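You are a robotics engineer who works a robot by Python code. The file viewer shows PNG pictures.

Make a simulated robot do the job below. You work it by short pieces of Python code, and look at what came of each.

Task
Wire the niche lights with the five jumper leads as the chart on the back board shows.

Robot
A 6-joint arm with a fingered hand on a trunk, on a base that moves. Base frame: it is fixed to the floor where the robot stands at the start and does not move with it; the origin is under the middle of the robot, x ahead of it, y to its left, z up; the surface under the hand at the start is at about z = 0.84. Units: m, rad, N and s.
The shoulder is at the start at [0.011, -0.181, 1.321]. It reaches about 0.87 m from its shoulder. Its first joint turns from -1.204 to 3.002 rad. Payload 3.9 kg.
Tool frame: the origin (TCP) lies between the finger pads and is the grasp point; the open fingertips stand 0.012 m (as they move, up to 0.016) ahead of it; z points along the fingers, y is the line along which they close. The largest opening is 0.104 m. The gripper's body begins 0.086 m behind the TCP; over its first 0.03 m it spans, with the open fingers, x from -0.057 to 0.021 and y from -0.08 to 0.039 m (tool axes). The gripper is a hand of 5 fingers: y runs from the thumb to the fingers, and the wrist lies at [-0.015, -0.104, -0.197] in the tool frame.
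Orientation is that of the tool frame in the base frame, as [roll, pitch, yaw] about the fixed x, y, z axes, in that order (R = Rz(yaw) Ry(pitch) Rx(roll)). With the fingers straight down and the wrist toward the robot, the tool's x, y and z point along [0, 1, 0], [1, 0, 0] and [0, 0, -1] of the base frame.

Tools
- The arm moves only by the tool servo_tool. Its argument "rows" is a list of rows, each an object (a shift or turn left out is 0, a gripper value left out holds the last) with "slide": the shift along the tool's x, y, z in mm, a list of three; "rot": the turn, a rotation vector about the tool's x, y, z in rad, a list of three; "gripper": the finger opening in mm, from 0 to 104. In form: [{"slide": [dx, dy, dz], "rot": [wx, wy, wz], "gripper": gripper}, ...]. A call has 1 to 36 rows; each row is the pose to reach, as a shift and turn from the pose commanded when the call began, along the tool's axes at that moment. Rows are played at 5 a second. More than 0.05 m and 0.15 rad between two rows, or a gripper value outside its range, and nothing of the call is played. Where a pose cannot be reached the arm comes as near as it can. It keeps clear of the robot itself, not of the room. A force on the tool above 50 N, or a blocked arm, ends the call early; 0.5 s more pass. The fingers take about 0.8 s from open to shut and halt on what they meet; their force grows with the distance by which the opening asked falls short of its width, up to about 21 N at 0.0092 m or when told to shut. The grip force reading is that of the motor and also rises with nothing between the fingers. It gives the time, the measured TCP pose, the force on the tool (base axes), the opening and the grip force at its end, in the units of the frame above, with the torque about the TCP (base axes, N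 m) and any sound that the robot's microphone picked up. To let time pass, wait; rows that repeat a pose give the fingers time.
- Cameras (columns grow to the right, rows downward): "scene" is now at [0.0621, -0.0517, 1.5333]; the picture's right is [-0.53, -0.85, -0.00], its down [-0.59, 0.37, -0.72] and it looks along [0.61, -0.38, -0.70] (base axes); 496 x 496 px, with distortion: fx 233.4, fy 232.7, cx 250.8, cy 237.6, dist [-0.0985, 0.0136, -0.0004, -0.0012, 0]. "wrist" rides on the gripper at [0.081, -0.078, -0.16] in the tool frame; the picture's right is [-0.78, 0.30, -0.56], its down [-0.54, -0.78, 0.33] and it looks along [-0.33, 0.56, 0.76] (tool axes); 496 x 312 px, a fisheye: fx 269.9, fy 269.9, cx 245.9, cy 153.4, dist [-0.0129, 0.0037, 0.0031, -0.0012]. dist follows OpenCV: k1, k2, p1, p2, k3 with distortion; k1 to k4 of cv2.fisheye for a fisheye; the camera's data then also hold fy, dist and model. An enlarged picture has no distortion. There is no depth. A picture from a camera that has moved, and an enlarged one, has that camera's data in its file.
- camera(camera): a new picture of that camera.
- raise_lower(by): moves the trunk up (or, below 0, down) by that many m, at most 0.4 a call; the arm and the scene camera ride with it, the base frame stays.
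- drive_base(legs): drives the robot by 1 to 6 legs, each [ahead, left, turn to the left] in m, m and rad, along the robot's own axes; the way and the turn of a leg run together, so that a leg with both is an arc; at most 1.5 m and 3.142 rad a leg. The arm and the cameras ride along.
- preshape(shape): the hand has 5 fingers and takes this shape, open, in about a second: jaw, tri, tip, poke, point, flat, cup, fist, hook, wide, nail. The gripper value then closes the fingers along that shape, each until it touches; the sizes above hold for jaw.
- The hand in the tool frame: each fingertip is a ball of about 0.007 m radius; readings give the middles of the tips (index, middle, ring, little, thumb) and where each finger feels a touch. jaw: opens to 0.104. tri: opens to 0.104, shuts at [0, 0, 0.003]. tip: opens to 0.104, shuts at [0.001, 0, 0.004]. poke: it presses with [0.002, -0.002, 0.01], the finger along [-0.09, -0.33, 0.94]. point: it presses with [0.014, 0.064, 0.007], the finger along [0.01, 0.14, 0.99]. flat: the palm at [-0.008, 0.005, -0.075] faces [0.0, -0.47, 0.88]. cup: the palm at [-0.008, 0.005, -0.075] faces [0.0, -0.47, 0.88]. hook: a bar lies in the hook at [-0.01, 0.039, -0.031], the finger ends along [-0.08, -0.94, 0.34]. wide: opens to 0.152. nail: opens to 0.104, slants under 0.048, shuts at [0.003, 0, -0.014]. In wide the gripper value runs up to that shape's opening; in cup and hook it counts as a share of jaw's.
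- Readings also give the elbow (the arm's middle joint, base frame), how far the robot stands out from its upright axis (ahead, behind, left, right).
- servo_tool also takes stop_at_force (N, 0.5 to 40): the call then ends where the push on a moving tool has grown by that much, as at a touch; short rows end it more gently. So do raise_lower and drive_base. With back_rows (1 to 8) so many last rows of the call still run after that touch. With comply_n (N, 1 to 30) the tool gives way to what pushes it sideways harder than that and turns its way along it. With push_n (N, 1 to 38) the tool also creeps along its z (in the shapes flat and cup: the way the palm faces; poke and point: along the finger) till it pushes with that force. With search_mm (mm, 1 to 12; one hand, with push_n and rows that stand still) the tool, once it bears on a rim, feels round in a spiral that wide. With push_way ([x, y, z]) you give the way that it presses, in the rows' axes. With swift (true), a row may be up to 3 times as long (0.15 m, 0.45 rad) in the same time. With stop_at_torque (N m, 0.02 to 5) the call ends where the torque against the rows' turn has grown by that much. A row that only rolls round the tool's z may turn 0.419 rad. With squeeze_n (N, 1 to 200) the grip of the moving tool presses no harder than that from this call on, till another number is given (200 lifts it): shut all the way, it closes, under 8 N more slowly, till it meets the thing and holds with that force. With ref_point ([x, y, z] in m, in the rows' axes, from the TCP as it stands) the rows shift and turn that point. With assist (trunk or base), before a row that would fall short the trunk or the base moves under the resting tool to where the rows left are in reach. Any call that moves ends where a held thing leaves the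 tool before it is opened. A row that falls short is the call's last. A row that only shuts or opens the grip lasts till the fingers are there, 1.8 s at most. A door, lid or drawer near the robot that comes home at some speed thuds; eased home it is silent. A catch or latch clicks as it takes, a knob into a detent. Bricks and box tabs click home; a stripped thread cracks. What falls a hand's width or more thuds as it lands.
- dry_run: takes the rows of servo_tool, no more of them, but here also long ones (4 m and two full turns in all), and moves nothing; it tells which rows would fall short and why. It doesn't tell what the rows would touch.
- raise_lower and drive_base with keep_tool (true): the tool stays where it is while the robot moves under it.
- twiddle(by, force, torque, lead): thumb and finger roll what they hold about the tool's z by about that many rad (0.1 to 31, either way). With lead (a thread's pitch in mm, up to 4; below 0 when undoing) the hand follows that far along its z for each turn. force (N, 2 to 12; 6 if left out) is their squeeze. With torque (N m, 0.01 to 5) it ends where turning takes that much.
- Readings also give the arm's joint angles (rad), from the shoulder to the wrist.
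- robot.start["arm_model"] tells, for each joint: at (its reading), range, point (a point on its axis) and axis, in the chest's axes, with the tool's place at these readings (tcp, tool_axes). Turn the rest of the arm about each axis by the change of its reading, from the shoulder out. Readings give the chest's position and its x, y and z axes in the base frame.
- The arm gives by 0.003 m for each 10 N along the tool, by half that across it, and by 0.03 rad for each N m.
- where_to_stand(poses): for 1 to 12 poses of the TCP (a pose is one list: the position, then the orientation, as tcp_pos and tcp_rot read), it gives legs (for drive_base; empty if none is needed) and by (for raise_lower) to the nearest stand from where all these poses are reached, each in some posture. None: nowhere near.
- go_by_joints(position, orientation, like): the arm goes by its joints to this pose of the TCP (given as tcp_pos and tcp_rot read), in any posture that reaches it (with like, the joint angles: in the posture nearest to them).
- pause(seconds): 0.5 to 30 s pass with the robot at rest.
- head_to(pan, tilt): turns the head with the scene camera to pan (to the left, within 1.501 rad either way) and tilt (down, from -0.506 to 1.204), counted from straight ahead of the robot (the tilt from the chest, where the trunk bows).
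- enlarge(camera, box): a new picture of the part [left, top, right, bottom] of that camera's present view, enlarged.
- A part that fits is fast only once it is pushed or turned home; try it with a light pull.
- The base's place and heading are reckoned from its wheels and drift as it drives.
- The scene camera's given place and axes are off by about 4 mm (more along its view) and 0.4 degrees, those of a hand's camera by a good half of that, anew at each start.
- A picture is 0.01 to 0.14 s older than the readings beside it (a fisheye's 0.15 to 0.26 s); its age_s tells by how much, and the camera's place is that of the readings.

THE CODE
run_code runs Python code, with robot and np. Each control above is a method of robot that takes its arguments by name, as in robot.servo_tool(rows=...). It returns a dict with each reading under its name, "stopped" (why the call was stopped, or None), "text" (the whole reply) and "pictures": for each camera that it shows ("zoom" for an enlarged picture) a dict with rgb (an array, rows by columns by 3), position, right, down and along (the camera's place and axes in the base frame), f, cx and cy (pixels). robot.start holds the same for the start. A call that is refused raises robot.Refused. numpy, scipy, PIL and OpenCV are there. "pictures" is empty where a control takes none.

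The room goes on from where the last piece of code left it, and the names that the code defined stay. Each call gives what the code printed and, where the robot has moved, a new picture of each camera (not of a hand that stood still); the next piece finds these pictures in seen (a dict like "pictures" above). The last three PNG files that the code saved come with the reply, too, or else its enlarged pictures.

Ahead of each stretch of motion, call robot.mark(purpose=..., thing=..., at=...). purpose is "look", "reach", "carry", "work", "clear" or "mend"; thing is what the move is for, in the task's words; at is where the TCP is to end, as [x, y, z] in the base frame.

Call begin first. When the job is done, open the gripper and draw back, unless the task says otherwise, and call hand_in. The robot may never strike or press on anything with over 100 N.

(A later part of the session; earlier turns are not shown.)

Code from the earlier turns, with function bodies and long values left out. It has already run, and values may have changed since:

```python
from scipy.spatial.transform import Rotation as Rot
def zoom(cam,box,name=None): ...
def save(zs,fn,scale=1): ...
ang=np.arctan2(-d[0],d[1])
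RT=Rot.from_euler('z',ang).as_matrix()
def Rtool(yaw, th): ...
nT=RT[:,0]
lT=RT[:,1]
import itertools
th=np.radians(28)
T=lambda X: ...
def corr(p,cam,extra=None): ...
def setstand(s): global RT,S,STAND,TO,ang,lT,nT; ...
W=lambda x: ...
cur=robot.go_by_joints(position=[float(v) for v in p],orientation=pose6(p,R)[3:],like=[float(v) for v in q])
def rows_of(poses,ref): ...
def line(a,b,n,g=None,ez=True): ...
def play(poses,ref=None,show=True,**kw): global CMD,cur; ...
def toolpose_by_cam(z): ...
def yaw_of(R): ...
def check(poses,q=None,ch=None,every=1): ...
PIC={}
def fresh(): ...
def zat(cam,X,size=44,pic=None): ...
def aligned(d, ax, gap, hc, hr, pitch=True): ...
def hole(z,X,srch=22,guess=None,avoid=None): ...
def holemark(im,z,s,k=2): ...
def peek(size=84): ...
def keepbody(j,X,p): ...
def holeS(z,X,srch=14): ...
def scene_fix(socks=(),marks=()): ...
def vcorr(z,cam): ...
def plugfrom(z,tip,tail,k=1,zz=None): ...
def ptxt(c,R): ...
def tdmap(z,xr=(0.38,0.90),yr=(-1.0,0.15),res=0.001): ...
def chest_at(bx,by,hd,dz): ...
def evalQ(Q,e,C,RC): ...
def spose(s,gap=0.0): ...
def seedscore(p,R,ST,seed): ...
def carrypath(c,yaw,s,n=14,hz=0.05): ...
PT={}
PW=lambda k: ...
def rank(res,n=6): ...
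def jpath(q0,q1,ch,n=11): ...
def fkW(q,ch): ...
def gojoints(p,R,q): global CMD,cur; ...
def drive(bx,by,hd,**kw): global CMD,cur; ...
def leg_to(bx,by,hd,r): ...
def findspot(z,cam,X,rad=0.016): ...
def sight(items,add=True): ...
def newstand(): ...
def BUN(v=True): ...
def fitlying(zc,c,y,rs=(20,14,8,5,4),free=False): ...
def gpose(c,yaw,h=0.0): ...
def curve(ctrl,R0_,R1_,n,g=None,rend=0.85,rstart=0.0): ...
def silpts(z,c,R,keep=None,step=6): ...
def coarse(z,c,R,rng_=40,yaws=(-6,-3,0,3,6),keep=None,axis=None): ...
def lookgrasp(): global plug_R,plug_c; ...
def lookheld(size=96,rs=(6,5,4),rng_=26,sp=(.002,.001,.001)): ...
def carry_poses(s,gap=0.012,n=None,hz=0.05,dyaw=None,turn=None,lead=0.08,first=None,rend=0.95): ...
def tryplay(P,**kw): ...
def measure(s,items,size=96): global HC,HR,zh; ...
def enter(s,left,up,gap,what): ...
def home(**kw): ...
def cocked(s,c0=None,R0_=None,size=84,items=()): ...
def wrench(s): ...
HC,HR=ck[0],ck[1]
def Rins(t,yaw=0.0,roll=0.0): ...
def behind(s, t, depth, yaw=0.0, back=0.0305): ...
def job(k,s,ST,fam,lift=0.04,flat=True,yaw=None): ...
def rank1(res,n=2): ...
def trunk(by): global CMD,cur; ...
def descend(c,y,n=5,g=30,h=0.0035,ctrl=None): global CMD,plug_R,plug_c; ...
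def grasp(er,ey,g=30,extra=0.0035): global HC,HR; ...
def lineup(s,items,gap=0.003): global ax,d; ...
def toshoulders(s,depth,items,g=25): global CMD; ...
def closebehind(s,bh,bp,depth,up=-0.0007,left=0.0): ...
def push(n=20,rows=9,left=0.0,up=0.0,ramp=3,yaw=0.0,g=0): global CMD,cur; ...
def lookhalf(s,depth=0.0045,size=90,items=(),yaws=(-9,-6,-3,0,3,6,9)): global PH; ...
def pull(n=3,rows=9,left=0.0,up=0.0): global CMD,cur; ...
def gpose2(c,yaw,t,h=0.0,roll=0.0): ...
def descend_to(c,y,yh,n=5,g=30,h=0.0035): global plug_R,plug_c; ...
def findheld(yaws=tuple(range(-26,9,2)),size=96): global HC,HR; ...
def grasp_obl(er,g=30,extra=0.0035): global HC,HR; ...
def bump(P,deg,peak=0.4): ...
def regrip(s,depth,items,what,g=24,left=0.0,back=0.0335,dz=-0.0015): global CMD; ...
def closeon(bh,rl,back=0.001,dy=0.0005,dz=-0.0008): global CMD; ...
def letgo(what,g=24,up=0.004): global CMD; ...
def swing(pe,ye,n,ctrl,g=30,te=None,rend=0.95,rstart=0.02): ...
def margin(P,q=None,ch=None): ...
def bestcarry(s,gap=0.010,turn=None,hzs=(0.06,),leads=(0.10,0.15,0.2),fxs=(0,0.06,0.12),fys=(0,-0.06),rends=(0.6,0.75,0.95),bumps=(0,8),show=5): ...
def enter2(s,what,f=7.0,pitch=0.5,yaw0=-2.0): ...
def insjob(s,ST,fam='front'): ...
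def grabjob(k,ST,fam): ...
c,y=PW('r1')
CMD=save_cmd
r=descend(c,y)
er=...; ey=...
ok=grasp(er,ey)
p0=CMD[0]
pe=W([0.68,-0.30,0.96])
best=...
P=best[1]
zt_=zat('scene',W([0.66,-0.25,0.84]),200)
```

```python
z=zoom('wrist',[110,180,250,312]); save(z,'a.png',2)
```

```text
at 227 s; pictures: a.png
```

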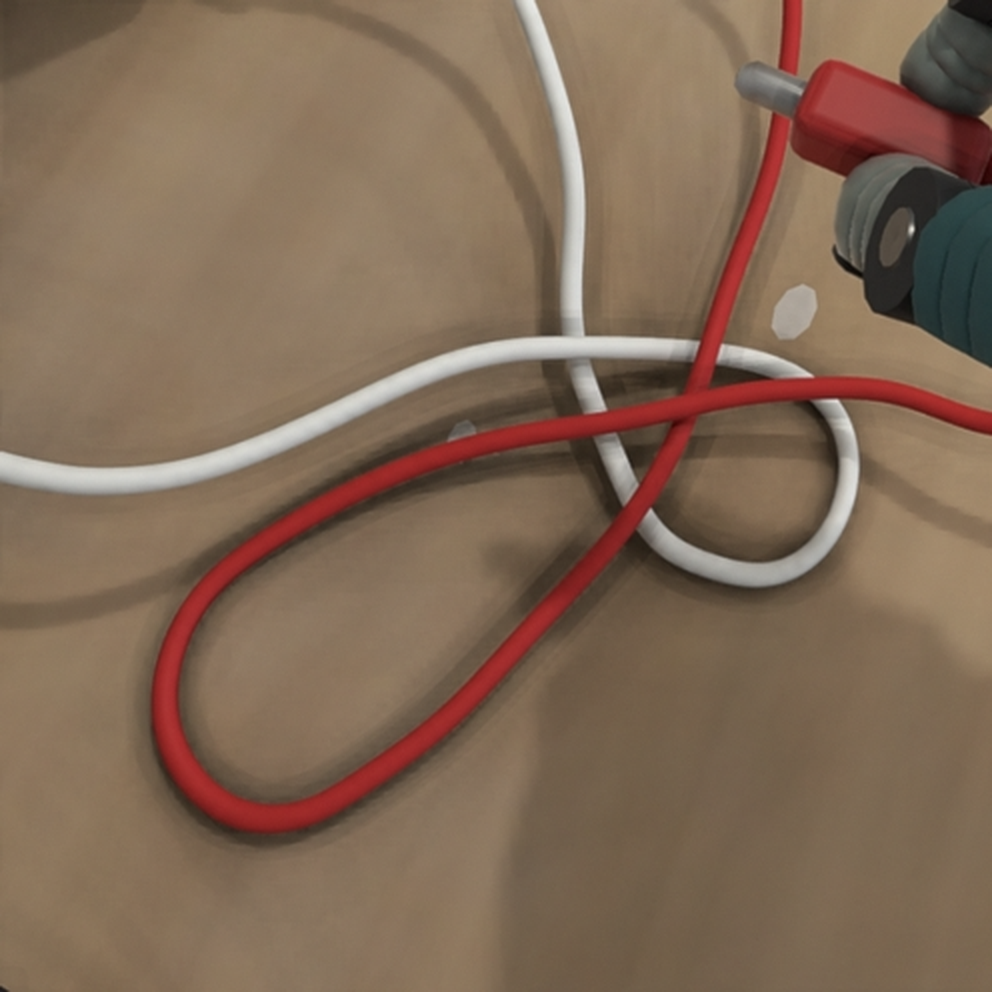

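```python
drive(0.10,-0.39,30)
newstand()
strip=sight([('scene',n) for n in ['B','C','round','square','bar','m3']]+[('wrist','square'),('wrist','bar')],add=False); save(strip,'a.png',1.3)
```

```text
leg [-0.21  -0.412  0.244]
t 231.8 stop None tcp [ 0.583  -0.75    0.9624] T [ 0.7186 -0.627   0.9624] rot [3.141, -0.485, 0.033] F [-0.2, -0.4, 0.0] M [-0.02, -0.02, -0.02] open 0.0086 gf 9.8 
 q [0.059, 0.534, 0.0, 1.805, -0.229, -1.649, 2.005] base [0.0216, -0.3981, 0.32] chest [-0.0014, -0.4142, 1.3185] tips [0.0008, 0.0101, 0.0038] [0.0014, -0.0127, 0.0027]
  touch: [[0.0014, 0.0059, 0.0045], -, -, -, [0.0009, -0.0058, 0.0026]]
  base in T [ 0.0997 -0.3905  0.    ] 29.499476225737297
at 232 s; pictures: scene, wrist, a.png
```

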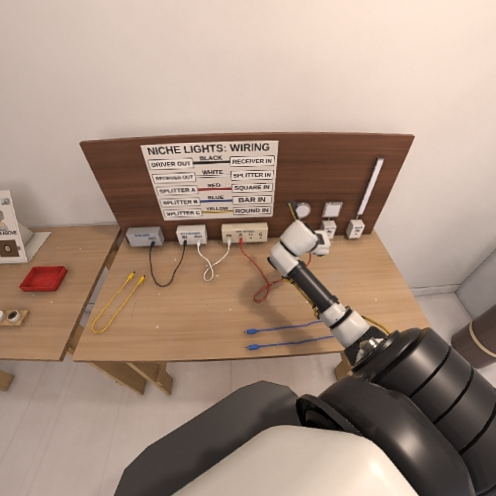

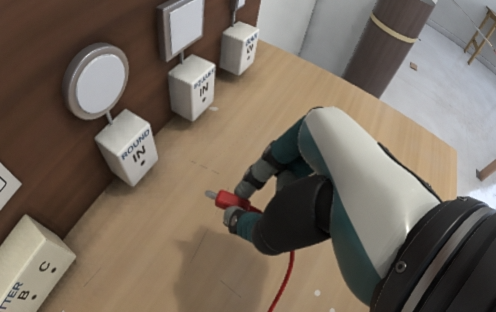

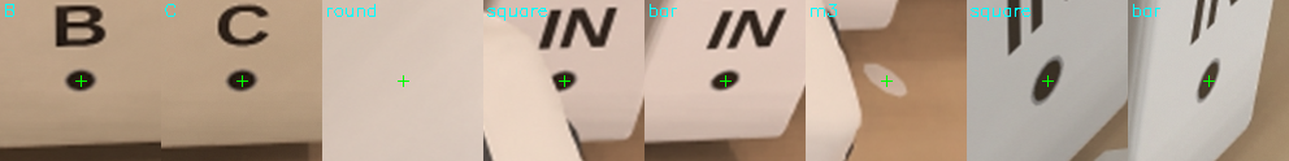

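```python
strip=sight([('scene',n) for n in ['B','C','bar','m3']]+[('wrist',n) for n in ['C','round','square','bar']]); BUN(); save(strip,'b.png',1.0)
findheld(tuple(range(-10,15,2)))
fresh(); CMD=toolpose_by_cam(PIC['wrist'])
def approach(s,gap=0.010,n=9,lead=0.05,first=None,yaw0=-1.0):
    p0,R0c=CMD; hy=Rot.from_matrix(Rtool(0,th)@HR).as_euler('xyz')[2]
    y1=ang-hy+np.radians(yaw0); Re=Rtool(y1,th); pe=S[s]-gap*nT-Re@(HC+0.022*HR[:,0])+np.array([0,0,0.0003])
    c1=p0+(pe-lead*nT-p0)*0.4+[0,0,0.01] if first is None else p0+first
    return curve([p0,c1,pe-lead*nT+[0,0,0.004],pe],R0c,Re,n,0,0.85)
P=approach('square')
for p,R,g in P[::2]: print(T(p).round(3),np.degrees(yaw_of(R)-ang).round(0))
if tryplay(P):
    findheld(tuple(range(-10,15,2)))
    d,ax=measure('square',['bar'])
```

```text
cost 105.7 n 152 maxres mm 0.35 sz 0.8834+-0.0010 zt 0.8384 sy [-0.0497 -0.1777 -0.2317 -0.3516 -0.3976 -0.4376 -0.4776 -0.6346 -0.7545 -0.8744]
 stand [-0.0005  0.0016 -0.194 ] cams [[ 1.2087 -5.3132 -0.3102 -3.3984  0.3676  1.5245]
 [-0.8712  0.0036 -2.7554  2.2318 -0.4363  0.1046]] max view [1.291  1.3983 1.0054 1.9976 4.1999 7.0377]
held c [ 3.8609 -0.2548  8.8962] roll,pitch,yaw deg [-1.6388 -5.7137 -0.0161]
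[ 0.72  -0.634  0.957] 12.0
[ 0.732 -0.672  0.939] 8.0
[ 0.755 -0.72   0.912] 4.0
[ 0.784 -0.749  0.892] -1.0
[ 0.805 -0.754  0.888] -1.0
margins [0.38, 0.41, 0.45, 0.51, 0.57, 0.63, 0.67, 0.69, 0.66] end q [ 0.32  0.62  0.    1.04 -0.2  -1.25  2.15] step 0.03 0.044
t 235.0 stop None tcp [ 0.6442 -0.8953  0.8896] T [ 0.8055 -0.7557  0.8896] rot [3.134, -0.487, -0.205] F [0.2, 0.0, -0.5] M [0.01, 0.0, 0.01] open 0.0074 gf 9.2 
 q [0.311, 0.62, 0.0, 1.073, -0.201, -1.278, 2.147] base [0.0216, -0.3981, 0.32] chest [-0.0017, -0.4159, 1.3191] tips [0.0008, 0.009, 0.0044] [0.0019, -0.0114, 0.0026]
  touch: [[0.0011, 0.006, 0.0045], -, -, -, [0.0014, -0.0067, 0.0031]] | joints allow a turn about the tool's z of: [0.873, -1.396]
  err mm [ 0.4677 -1.5232  2.0521] mrad [-6.6824  1.7864  2.6394]
held c [ 4.3125 -0.8817  8.6791] roll,pitch,yaw deg [-3.2807 -4.8035 -1.5125]
cost 106.5 n 154 maxres mm 0.36 sz 0.8834+-0.0010 zt 0.8385 sy [-0.0497 -0.1777 -0.2317 -0.3515 -0.3975 -0.4375 -0.4776 -0.6345 -0.7543 -0.8743]
 stand [-0.0011  0.0015 -0.1939] cams [[ 1.2253 -5.383  -0.3217 -3.4962  0.3739  1.5854]
 [-0.9165 -0.019  -2.7638  2.1208 -0.3076  0.1969]] max view [1.3083 1.3944 0.999  1.9989 4.19   7.0441]
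held c [ 4.4732 -0.9543  8.5619] tip [24.8589 -0.3456 16.8115] roll,pitch,yaw deg [-4.2474 -5.9658 -1.594 ]
hole - tip (ahead,left,up) mm [ 9.5169  0.7577 -1.5883] plug axis yaw,pitch-up deg [-2.371   5.7586]
at 238 s; pictures: scene, wrist, b.png, a.png
```

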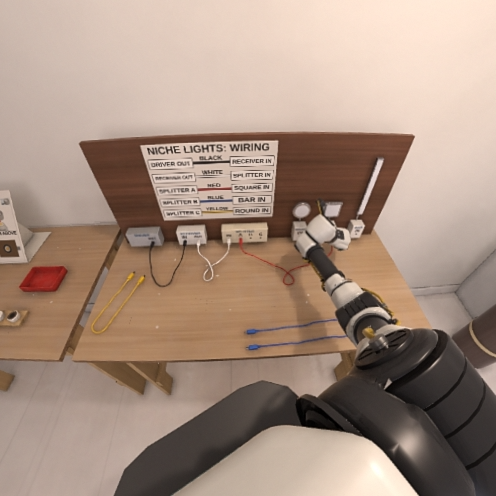

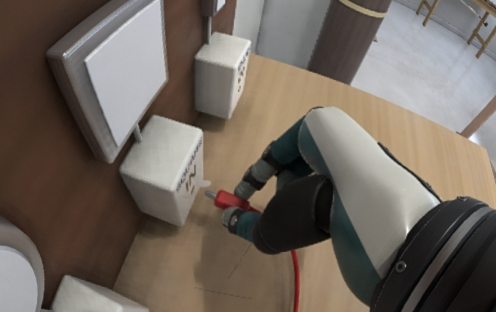

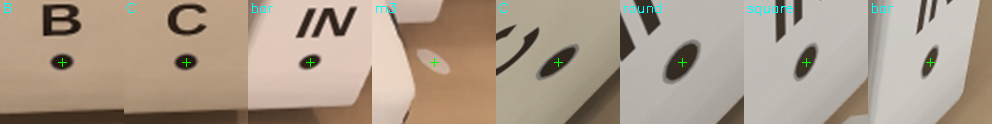

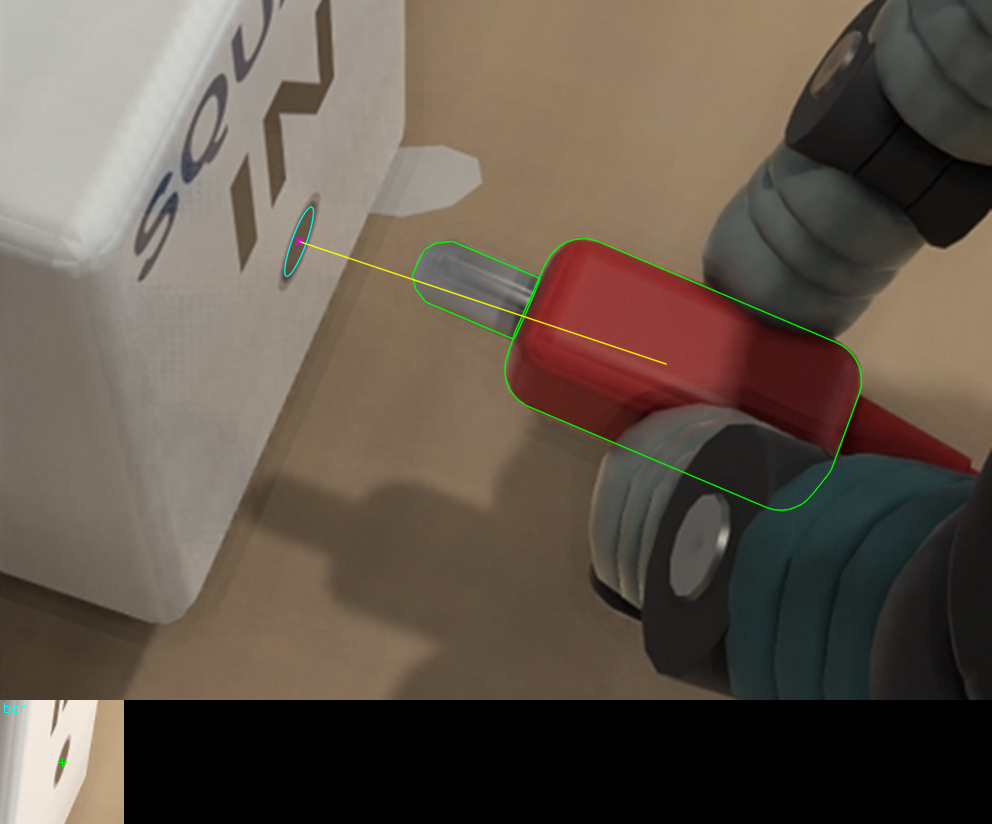

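```python
r=enter2('square','red lead plug into SQUARE IN',f=6.5,pitch=0.7)
```

```text
t 240.5 stop stopped in row 11: the force on the tool changed by as much as was asked; the commanded pose now lies on the row's line, as far along as the tool got tcp [ 0.658  -0.8993  0.8892] T [ 0.8203 -0.7569  0.8892] rot [3.135, -0.416, -0.21] F [-3.1, -0.7, 0.8] M [0.0, -0.02, -0.02] open 0.0068 gf 21.1 
 q [0.45, 0.597, 0.0, 0.906, -0.22, -1.265, 2.054] base [0.0216, -0.3981, 0.32] chest [-0.0034, -0.4144, 1.3188] tips [0.0017, 0.0101, 0.004] [-0.0011, -0.0107, 0.0028]
  touch: [[0.0008, 0.006, 0.004], -, -, -, [0.0, -0.0056, 0.0029]] | joints allow a turn about the tool's z of: [0.524, -1.571] | stopped in row 11: the force on the tool changed by as much as was asked; the commanded pose now lies on the row's line, as far along as the tool got
  err mm [-4.5337 -3.3539  1.1503] mrad [-5.2333  2.411  -7.9765]
moved [14.3121 -1.2662 -0.4   ] F [-2.907  -1.2842  0.8   ]
in tool [ 2.9144 -0.1189  8.5745] [-4.4387 -5.9536  4.7444] axis yaw,pitch [3.6687 1.8674] centre - hole (T) mm [-18.7573  -1.642   -1.6588]
at 240 s; pictures: scene, wrist, a.png
```

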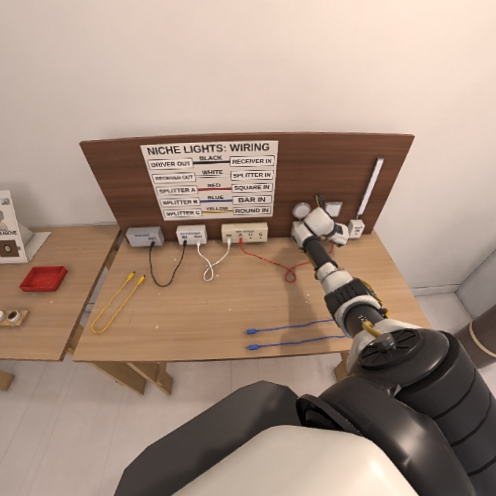

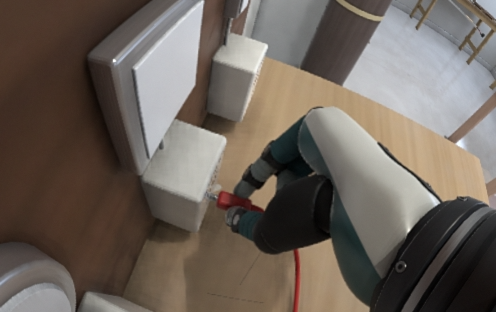

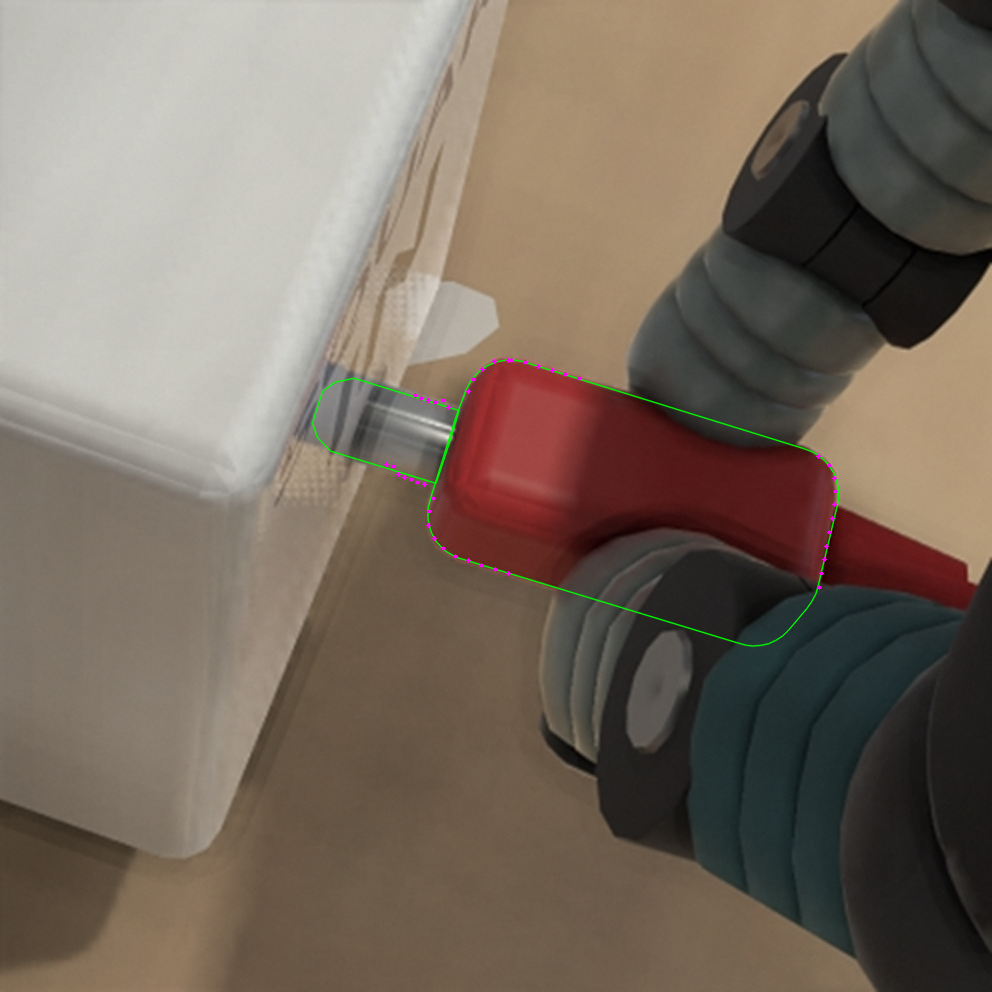

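```python
def regrip(s,depth,items,what,g=22,left=0.0,back=0.0335,dz=-0.0010,n=5):
    global CMD
    fresh(); CMD=toolpose_by_cam(PIC['wrist'])
    if -(RT.T@np.array(cur['wrist_force']))[0]>4.5: push(2.0,3,left=left,ramp=2)
    fresh(); p0,R0c=toolpose_by_cam(PIC['wrist']); CMD=(p0,R0c)
    tg=behind(s,np.radians(50),depth,back=back); tg=(tg[0]+[0,0,dz],tg[1])
    robot.mark(purpose='reach',thing=what,at=[float(v) for v in tg[0]])
    P=[(p0,R0c,g)]+line(CMD,tg,n,g)
    if tryplay(P): return lookhalf(s,depth,items=items)
bh,rl=regrip('square',0.003,['bar'],'back of the red plug at SQUARE IN')
```

```text
margins [0.55, 0.6, 0.68, 0.6, 0.45, 0.35] end q [ 0.09  0.61  0.    1.13 -0.46 -0.97  2.65] step 0.005 0.123
t 242.8 stop None tcp [ 0.64   -0.8925  0.887 ] T [ 0.8013 -0.7537  0.887 ] rot [-3.137, -0.877, -0.187] F [0.1, 0.4, -0.3] M [-0.01, -0.01, -0.01] open 0.0227 gf 0.0 
 q [0.065, 0.621, 0.0, 1.176, -0.45, -0.99, 2.644] base [0.0216, -0.3981, 0.32] chest [-0.0033, -0.4147, 1.3188] tips [-0.0006, 0.018, 0.0043] [-0.0001, -0.0196, 0.0038]
  joints allow a turn about the tool's z of: [0.873, -1.047]
  err mm [0.9232 1.8429 1.071 ] mrad [ 2.9594 -4.3252 10.4077]
plug centre - hole [-19.5589  -0.4676  -0.9775] yaw,pitch [1.4293 2.2556] 
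 relief - hole [-38.5382  -0.9411  -1.7253] balls - hole [-39.9102   1.2245  -1.5841] by reading [-40.6023   1.6616  -2.654 ]
at 243 s; pictures: scene, wrist, a.png
```

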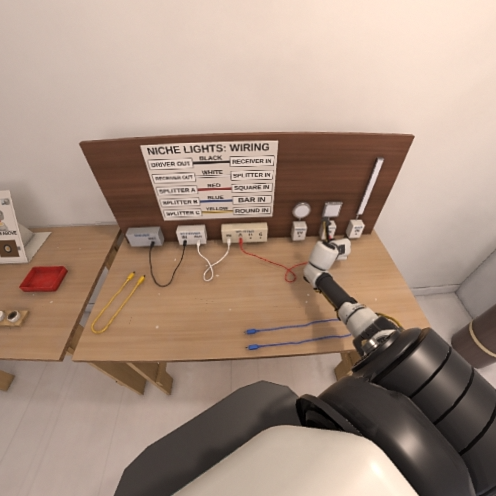

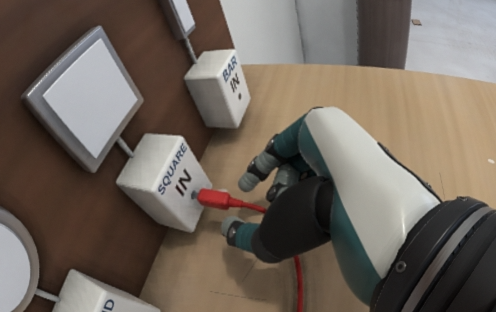

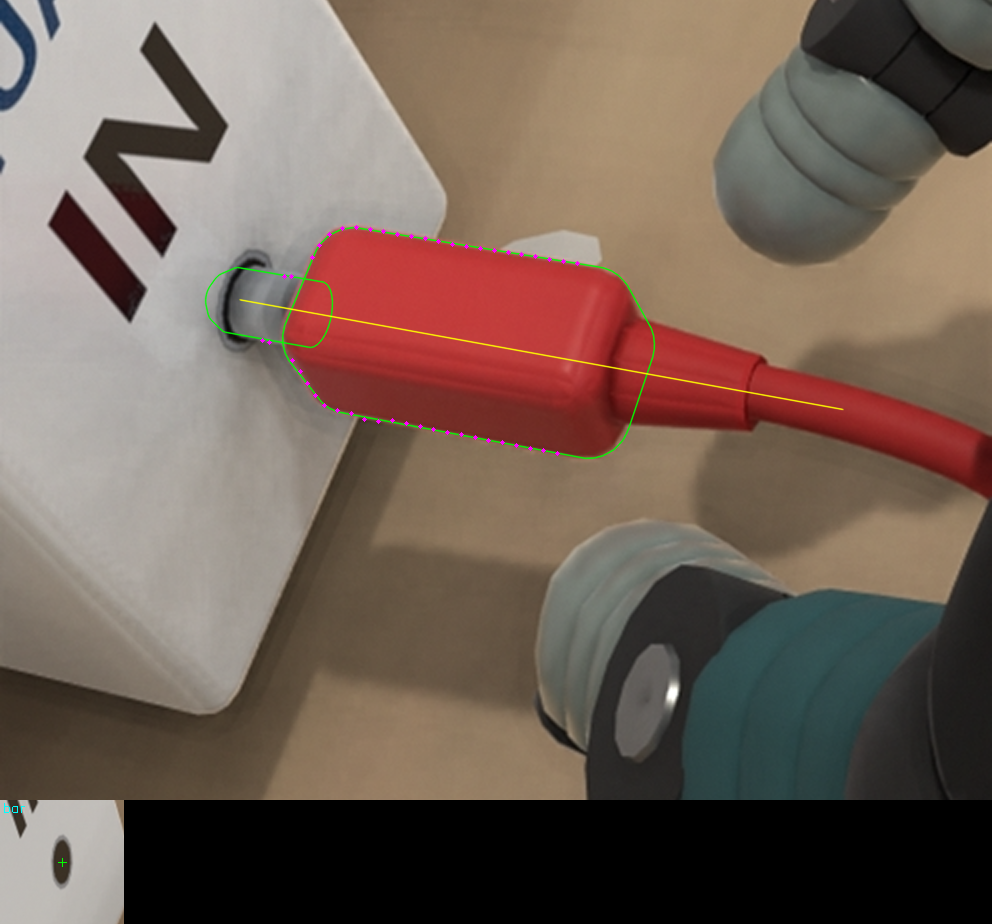

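```python
sn=False
closeon(bh,rl,dz=-0.0003)
sep=cur['fingertips'][0][1]-cur['fingertips'][4][1]; print('sep',sep)
if 0.0115<sep<0.0185:
    robot.mark(purpose='work',thing='red lead plug into SQUARE IN',at=[float(v) for v in CMD[0]+0.009*nT])
    sn=push(26,10,left=0.0055,up=0.002,ramp=6); print(sn); wrench('square')
bh,rl=lookhalf('square',0.009 if sn else 0.003)
```

```text
shift [ 0.372  -1.6656 -0.4413]
t 244.0 stop None tcp [ 0.6407 -0.8949  0.8875] T [ 0.8022 -0.7557  0.8875] rot [-3.137, -0.873, -0.188] F [0.3, -0.1, 1.3] M [0.01, -0.04, -0.03] open 0.0108 gf 5.3 
 q [0.07, 0.621, 0.0, 1.166, -0.452, -0.983, 2.644] base [0.0216, -0.3981, 0.32] chest [-0.0034, -0.4145, 1.3188] tips [0.0027, 0.005, 0.0016] [0.0012, -0.0073, 0.0017]
  mean force: [-0.3, 0.53, 0.62] | touch: [[-0.0002, 0.0028, 0.0069], -, -, -, [-0.0021, -0.0024, 0.0047]] | joints allow a turn about the tool's z of: [0.873, -1.047]
  err mm [1.169  0.7037 1.4953] mrad [-0.8135  1.5318 -1.7651]
sep 0.0123
t 246.6 stop None tcp [ 0.6447 -0.8952  0.8865] T [ 0.8061 -0.7553  0.8865] rot [3.135, -0.86, -0.195] F [-26.4, 0.0, 2.3] M [0.0, 0.05, -0.18] open 0.0076 gf 13.7 
 q [0.127, 0.602, 0.0, 1.103, -0.466, -0.983, 2.616] base [0.0216, -0.3981, 0.32] chest [-0.0082, -0.4148, 1.3192] tips [0.0017, 0.006, 0.0033] [-0.0008, -0.0036, -0.0006]
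  mean force: [-26.6, 0.45, 2.49] | touch: [[0.0031, 0.0053, 0.0077], -, -, -, [0.0001, -0.0034, 0.0056]] | joints allow a turn about the tool's z of: [1.047, -1.047]
moved [ 3.9831  0.4744 -1.    ] F [-25.9077  -5.0744   2.3   ]
False
F [-25.9  -5.1   2.3] M about hole [-0.018  0.175  0.001]
plug centre - hole [-20.0588   0.1078  -1.0722] yaw,pitch [1.7009 4.6331] 
 relief - hole [-38.9884  -0.4544  -2.6069] balls - hole [-35.3034  -0.175   -2.3828] by reading [-37.0439  -2.1327  -0.832 ]
at 247 s; pictures: scene, wrist, a.png
```

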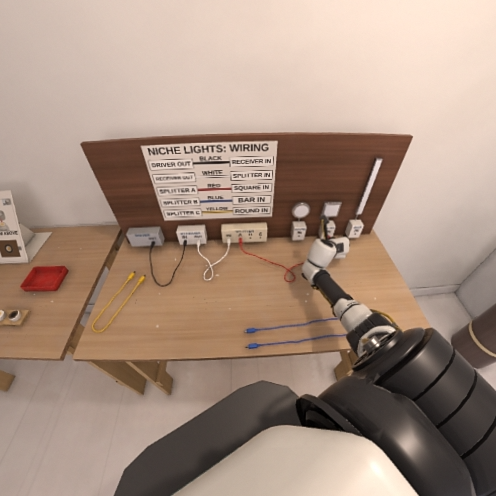

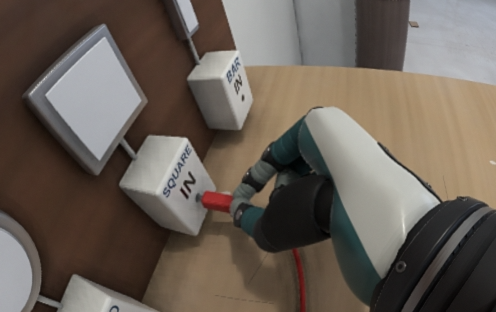

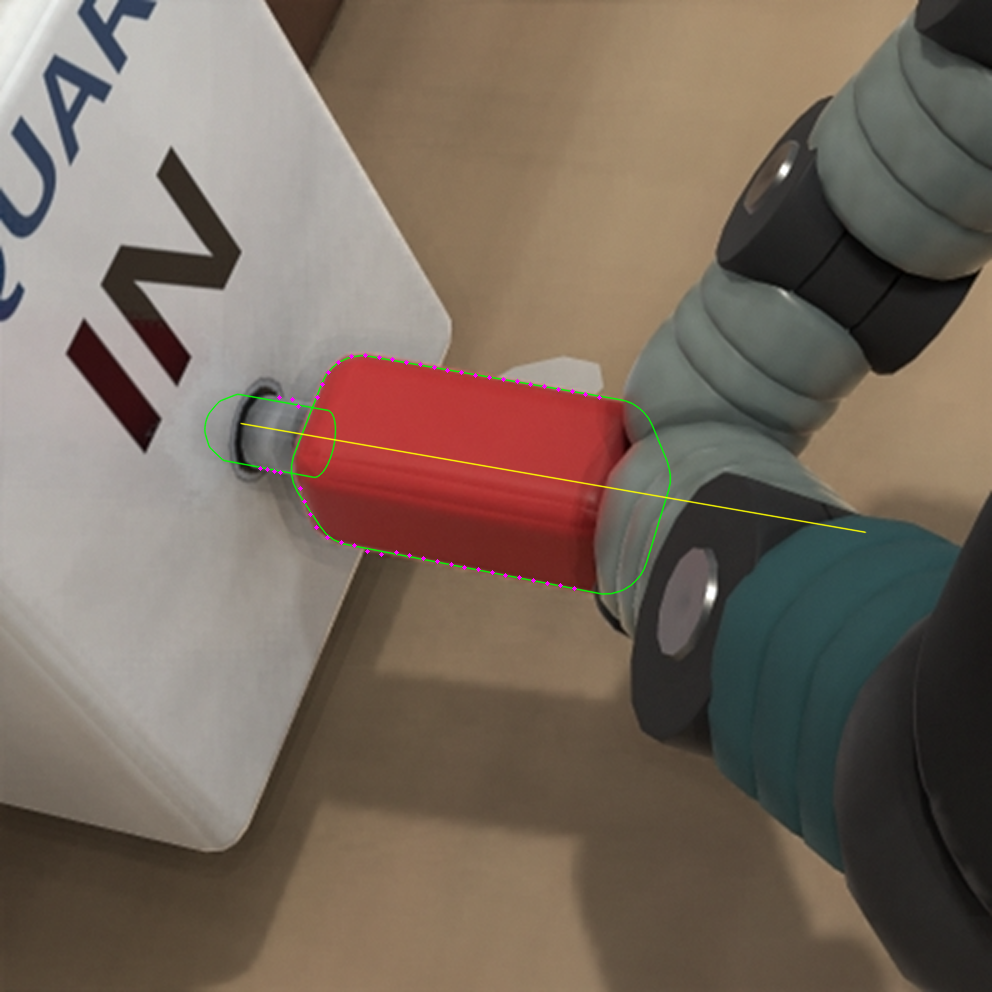

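```python
fresh(); CMD=toolpose_by_cam(PIC['wrist'])
sn=push(27,9,left=0.001,up=0.0038,ramp=6); print(sn); wrench('square')
bh,rl=lookhalf('square',0.009 if sn else 0.003)
```

```text
t 248.5 stop None tcp [ 0.6493 -0.8945  0.8925] T [ 0.8105 -0.7537  0.8925] rot [3.138, -0.864, -0.192] F [-25.3, 3.1, 3.9] M [0.05, 0.11, -0.13] open 0.0025 gf 21.2 
 q [0.141, 0.604, 0.0, 1.103, -0.459, -0.984, 2.601] base [0.0215, -0.398, 0.32] chest [-0.0079, -0.4126, 1.3191] tips [0.0017, 0.006, 0.0033] [0.0, -0.0032, -0.0009]
  mean force: [-23.69, 2.2, 4.23] | touch: [[0.0016, 0.0054, 0.0091], -, -, -, [-0.0006, -0.0027, 0.0076]] | joints allow a turn about the tool's z of: [1.047, -1.047] | heard: snap
moved [4.3797 1.5711 6.    ] F [-25.4241  -1.8208   3.9   ]
True
F [-25.4  -1.8   3.9] M about hole [ 0.039  0.138 -0.048]
plug centre - hole [-13.5288  -0.4667  -0.1341] yaw,pitch [-0.2144  0.8516] 
 relief - hole [-32.5266  -0.3956  -0.4165] balls - hole [-31.051    2.0692   4.3344] by reading [-32.5103  -0.7529   5.5729]
at 249 s; pictures: scene, wrist, a.png
```

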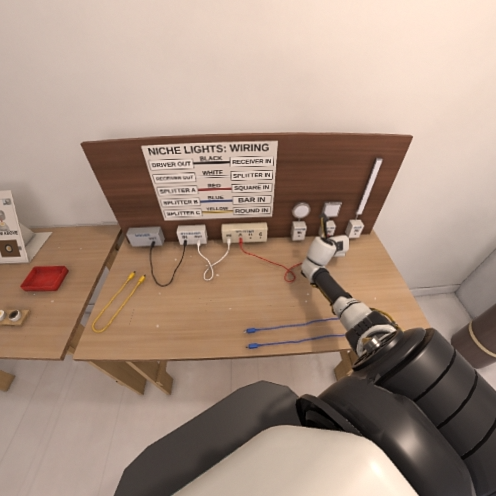

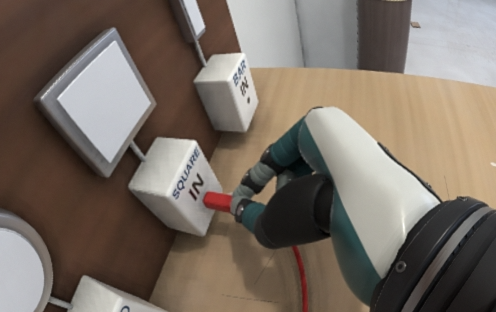

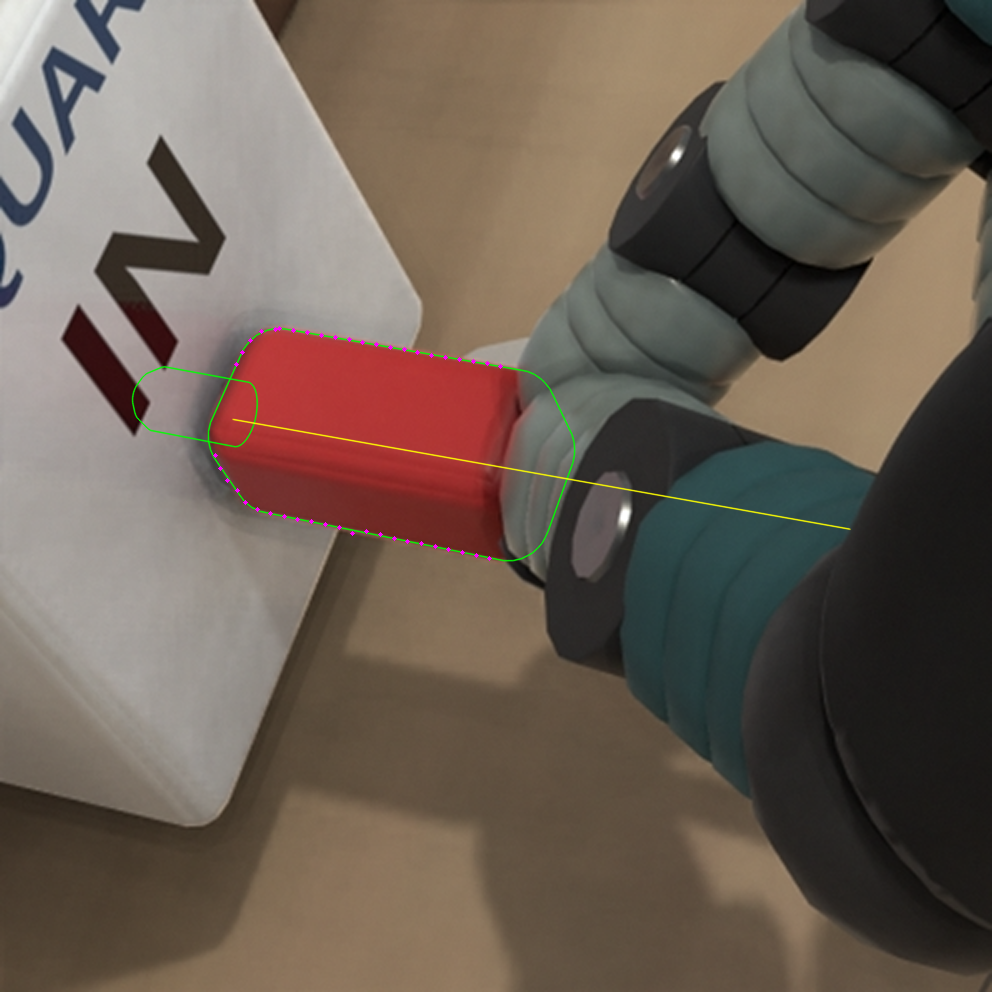

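```python
fresh(); CMD=toolpose_by_cam(PIC['wrist'])
robot.mark(purpose='work',thing='light pull on the red plug in SQUARE IN',at=[float(v) for v in CMD[0]-0.004*nT])
pull(3,6,left=-0.004,up=-0.003)
bh,rl=lookhalf('square',0.009)
zr=zat('scene',W([0.455,-0.43,0.842]),50); save(zr,'b.png',1.5)
zt_=zat('scene',W([0.62,-0.45,0.84]),330)
save(tdmap(corr(zt_,'scene')),'c.png')
```

```text
t 250.3 stop stopped in row 6: the held thing left the tool; the commanded pose is now the measured one tcp [ 0.642  -0.8929  0.8909] T [ 0.8031 -0.7535  0.8909] rot [-3.139, -0.872, -0.186] F [-1.6, -1.0, 1.4] M [0.02, 0.0, 0.01] open 0.0 gf 0.1 
 q [0.072, 0.621, 0.0, 1.178, -0.449, -0.995, 2.635] base [0.0215, -0.398, 0.32] chest [-0.0023, -0.415, 1.3198] tips [0.0016, 0.0046, 0.004] [-0.0012, -0.0043, 0.0034]
  mean force: [1.57, -1.26, 0.4] | joints allow a turn about the tool's z of: [0.873, -1.047] | stopped in row 6: the held thing left the tool; the commanded pose is now the measured one
moved [-7.4714  0.167  -1.6   ] F [-1.378  -1.2889  1.4   ]
plug centre - hole [-14.5949   0.7251  -1.8082] yaw,pitch [-2.5845  2.3081] 
 relief - hole [-33.5601   1.5812  -2.5734] balls - hole [-38.7526   1.8885   1.212 ] by reading [-38.4817   0.6979   1.8753]
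at 250 s; pictures: scene, wrist, a.png, b.png, c.png
```

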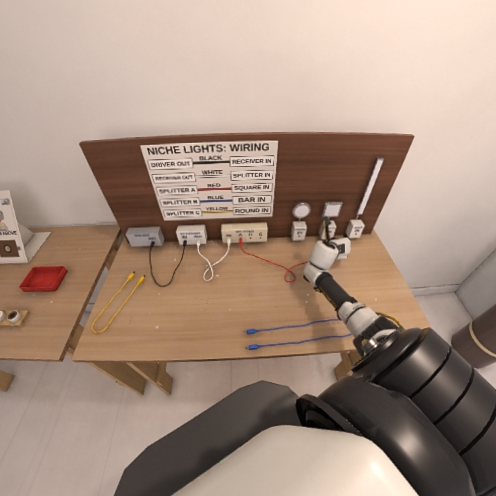

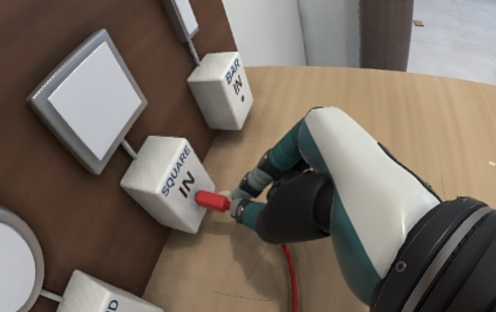

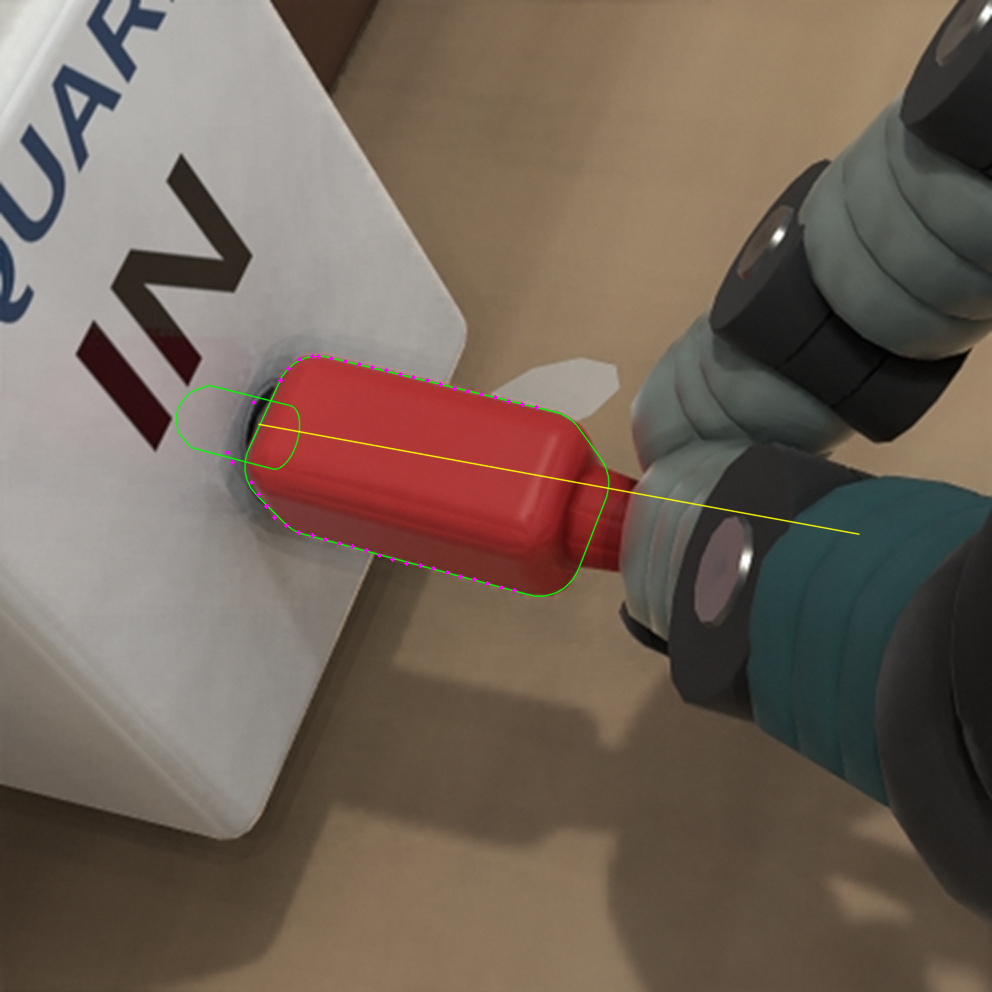

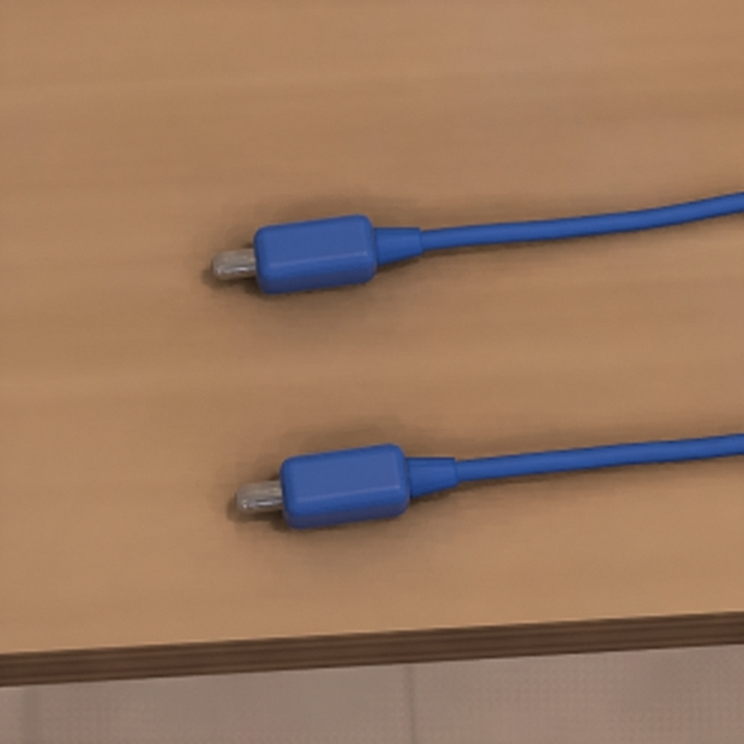

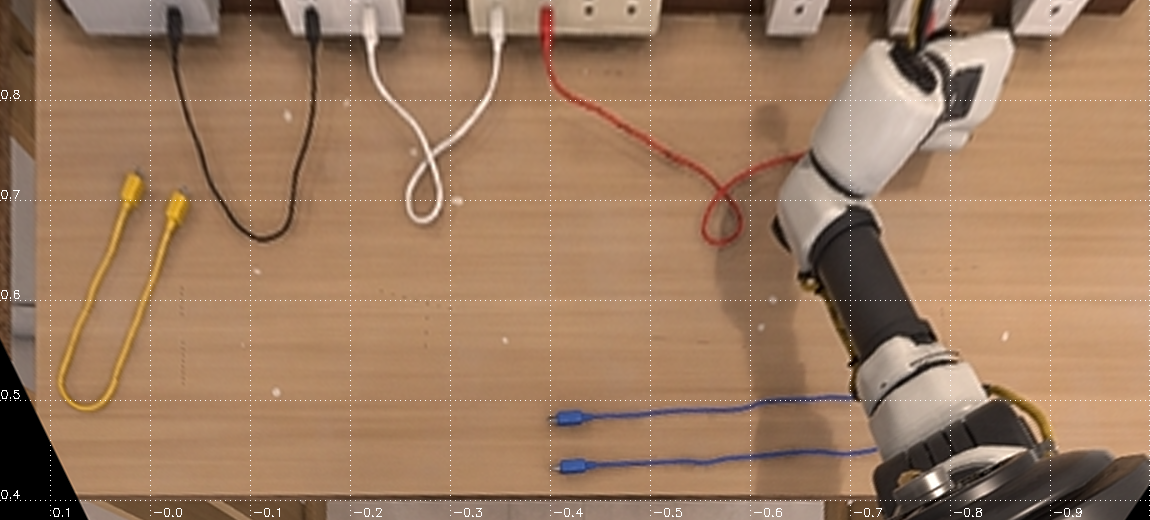

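```python
zc=corr(zr,'scene'); ims=[]
for k,tip,tail in [('b1',(212,266),(421,241)),('b2',(235,500),(455,472))]:
    c,R,L_=plugfrom(zc,tip,tail,1.5); c,R,im=fitlying(zc,c,yaw_of(R),rs=(8,6,5,4)); PT[k]=(T(c),yaw_of(R)-ang)
P0=letgo('red lead plug in SQUARE IN',g=24,up=0.003); play(P0)
bh,rl=lookhalf('square',0.009,items=['bar'])
z=zat('wrist',S['square']-0.008*nT,50); save(z,'b.png',1.5)
```

```text
T [ 0.4795 -0.4199  0.8449] yawT 92.9
T [ 0.4315 -0.4231  0.8449] yawT 92.9
t 252.1 stop None tcp [ 0.6407 -0.8908  0.8919] T [ 0.8014 -0.7517  0.8919] rot [-3.139, -0.872, -0.186] F [-0.3, -0.3, -0.3] M [0.0, -0.01, 0.0] open 0.0259 gf 0.0 
 q [0.065, 0.625, 0.0, 1.192, -0.443, -1.004, 2.634] base [0.0216, -0.3981, 0.32] chest [-0.0018, -0.4167, 1.318] tips [-0.0003, 0.0186, 0.0046] [0.0004, -0.0204, 0.0023]
  joints allow a turn about the tool's z of: [0.873, -1.047]
  err mm [2.2543 2.0024 0.4009] mrad [-2.9047  1.3236 -0.8678]
plug centre - hole [-13.7821   0.0462  -0.9696] yaw,pitch [-1.5992  2.0215] 
 relief - hole [-32.7629   0.5761  -1.6398] balls - hole [-39.2788   2.1268   2.9762] by reading [-40.3956   3.6029   2.9764]
at 252 s; pictures: scene, wrist, a.png, b.png
```

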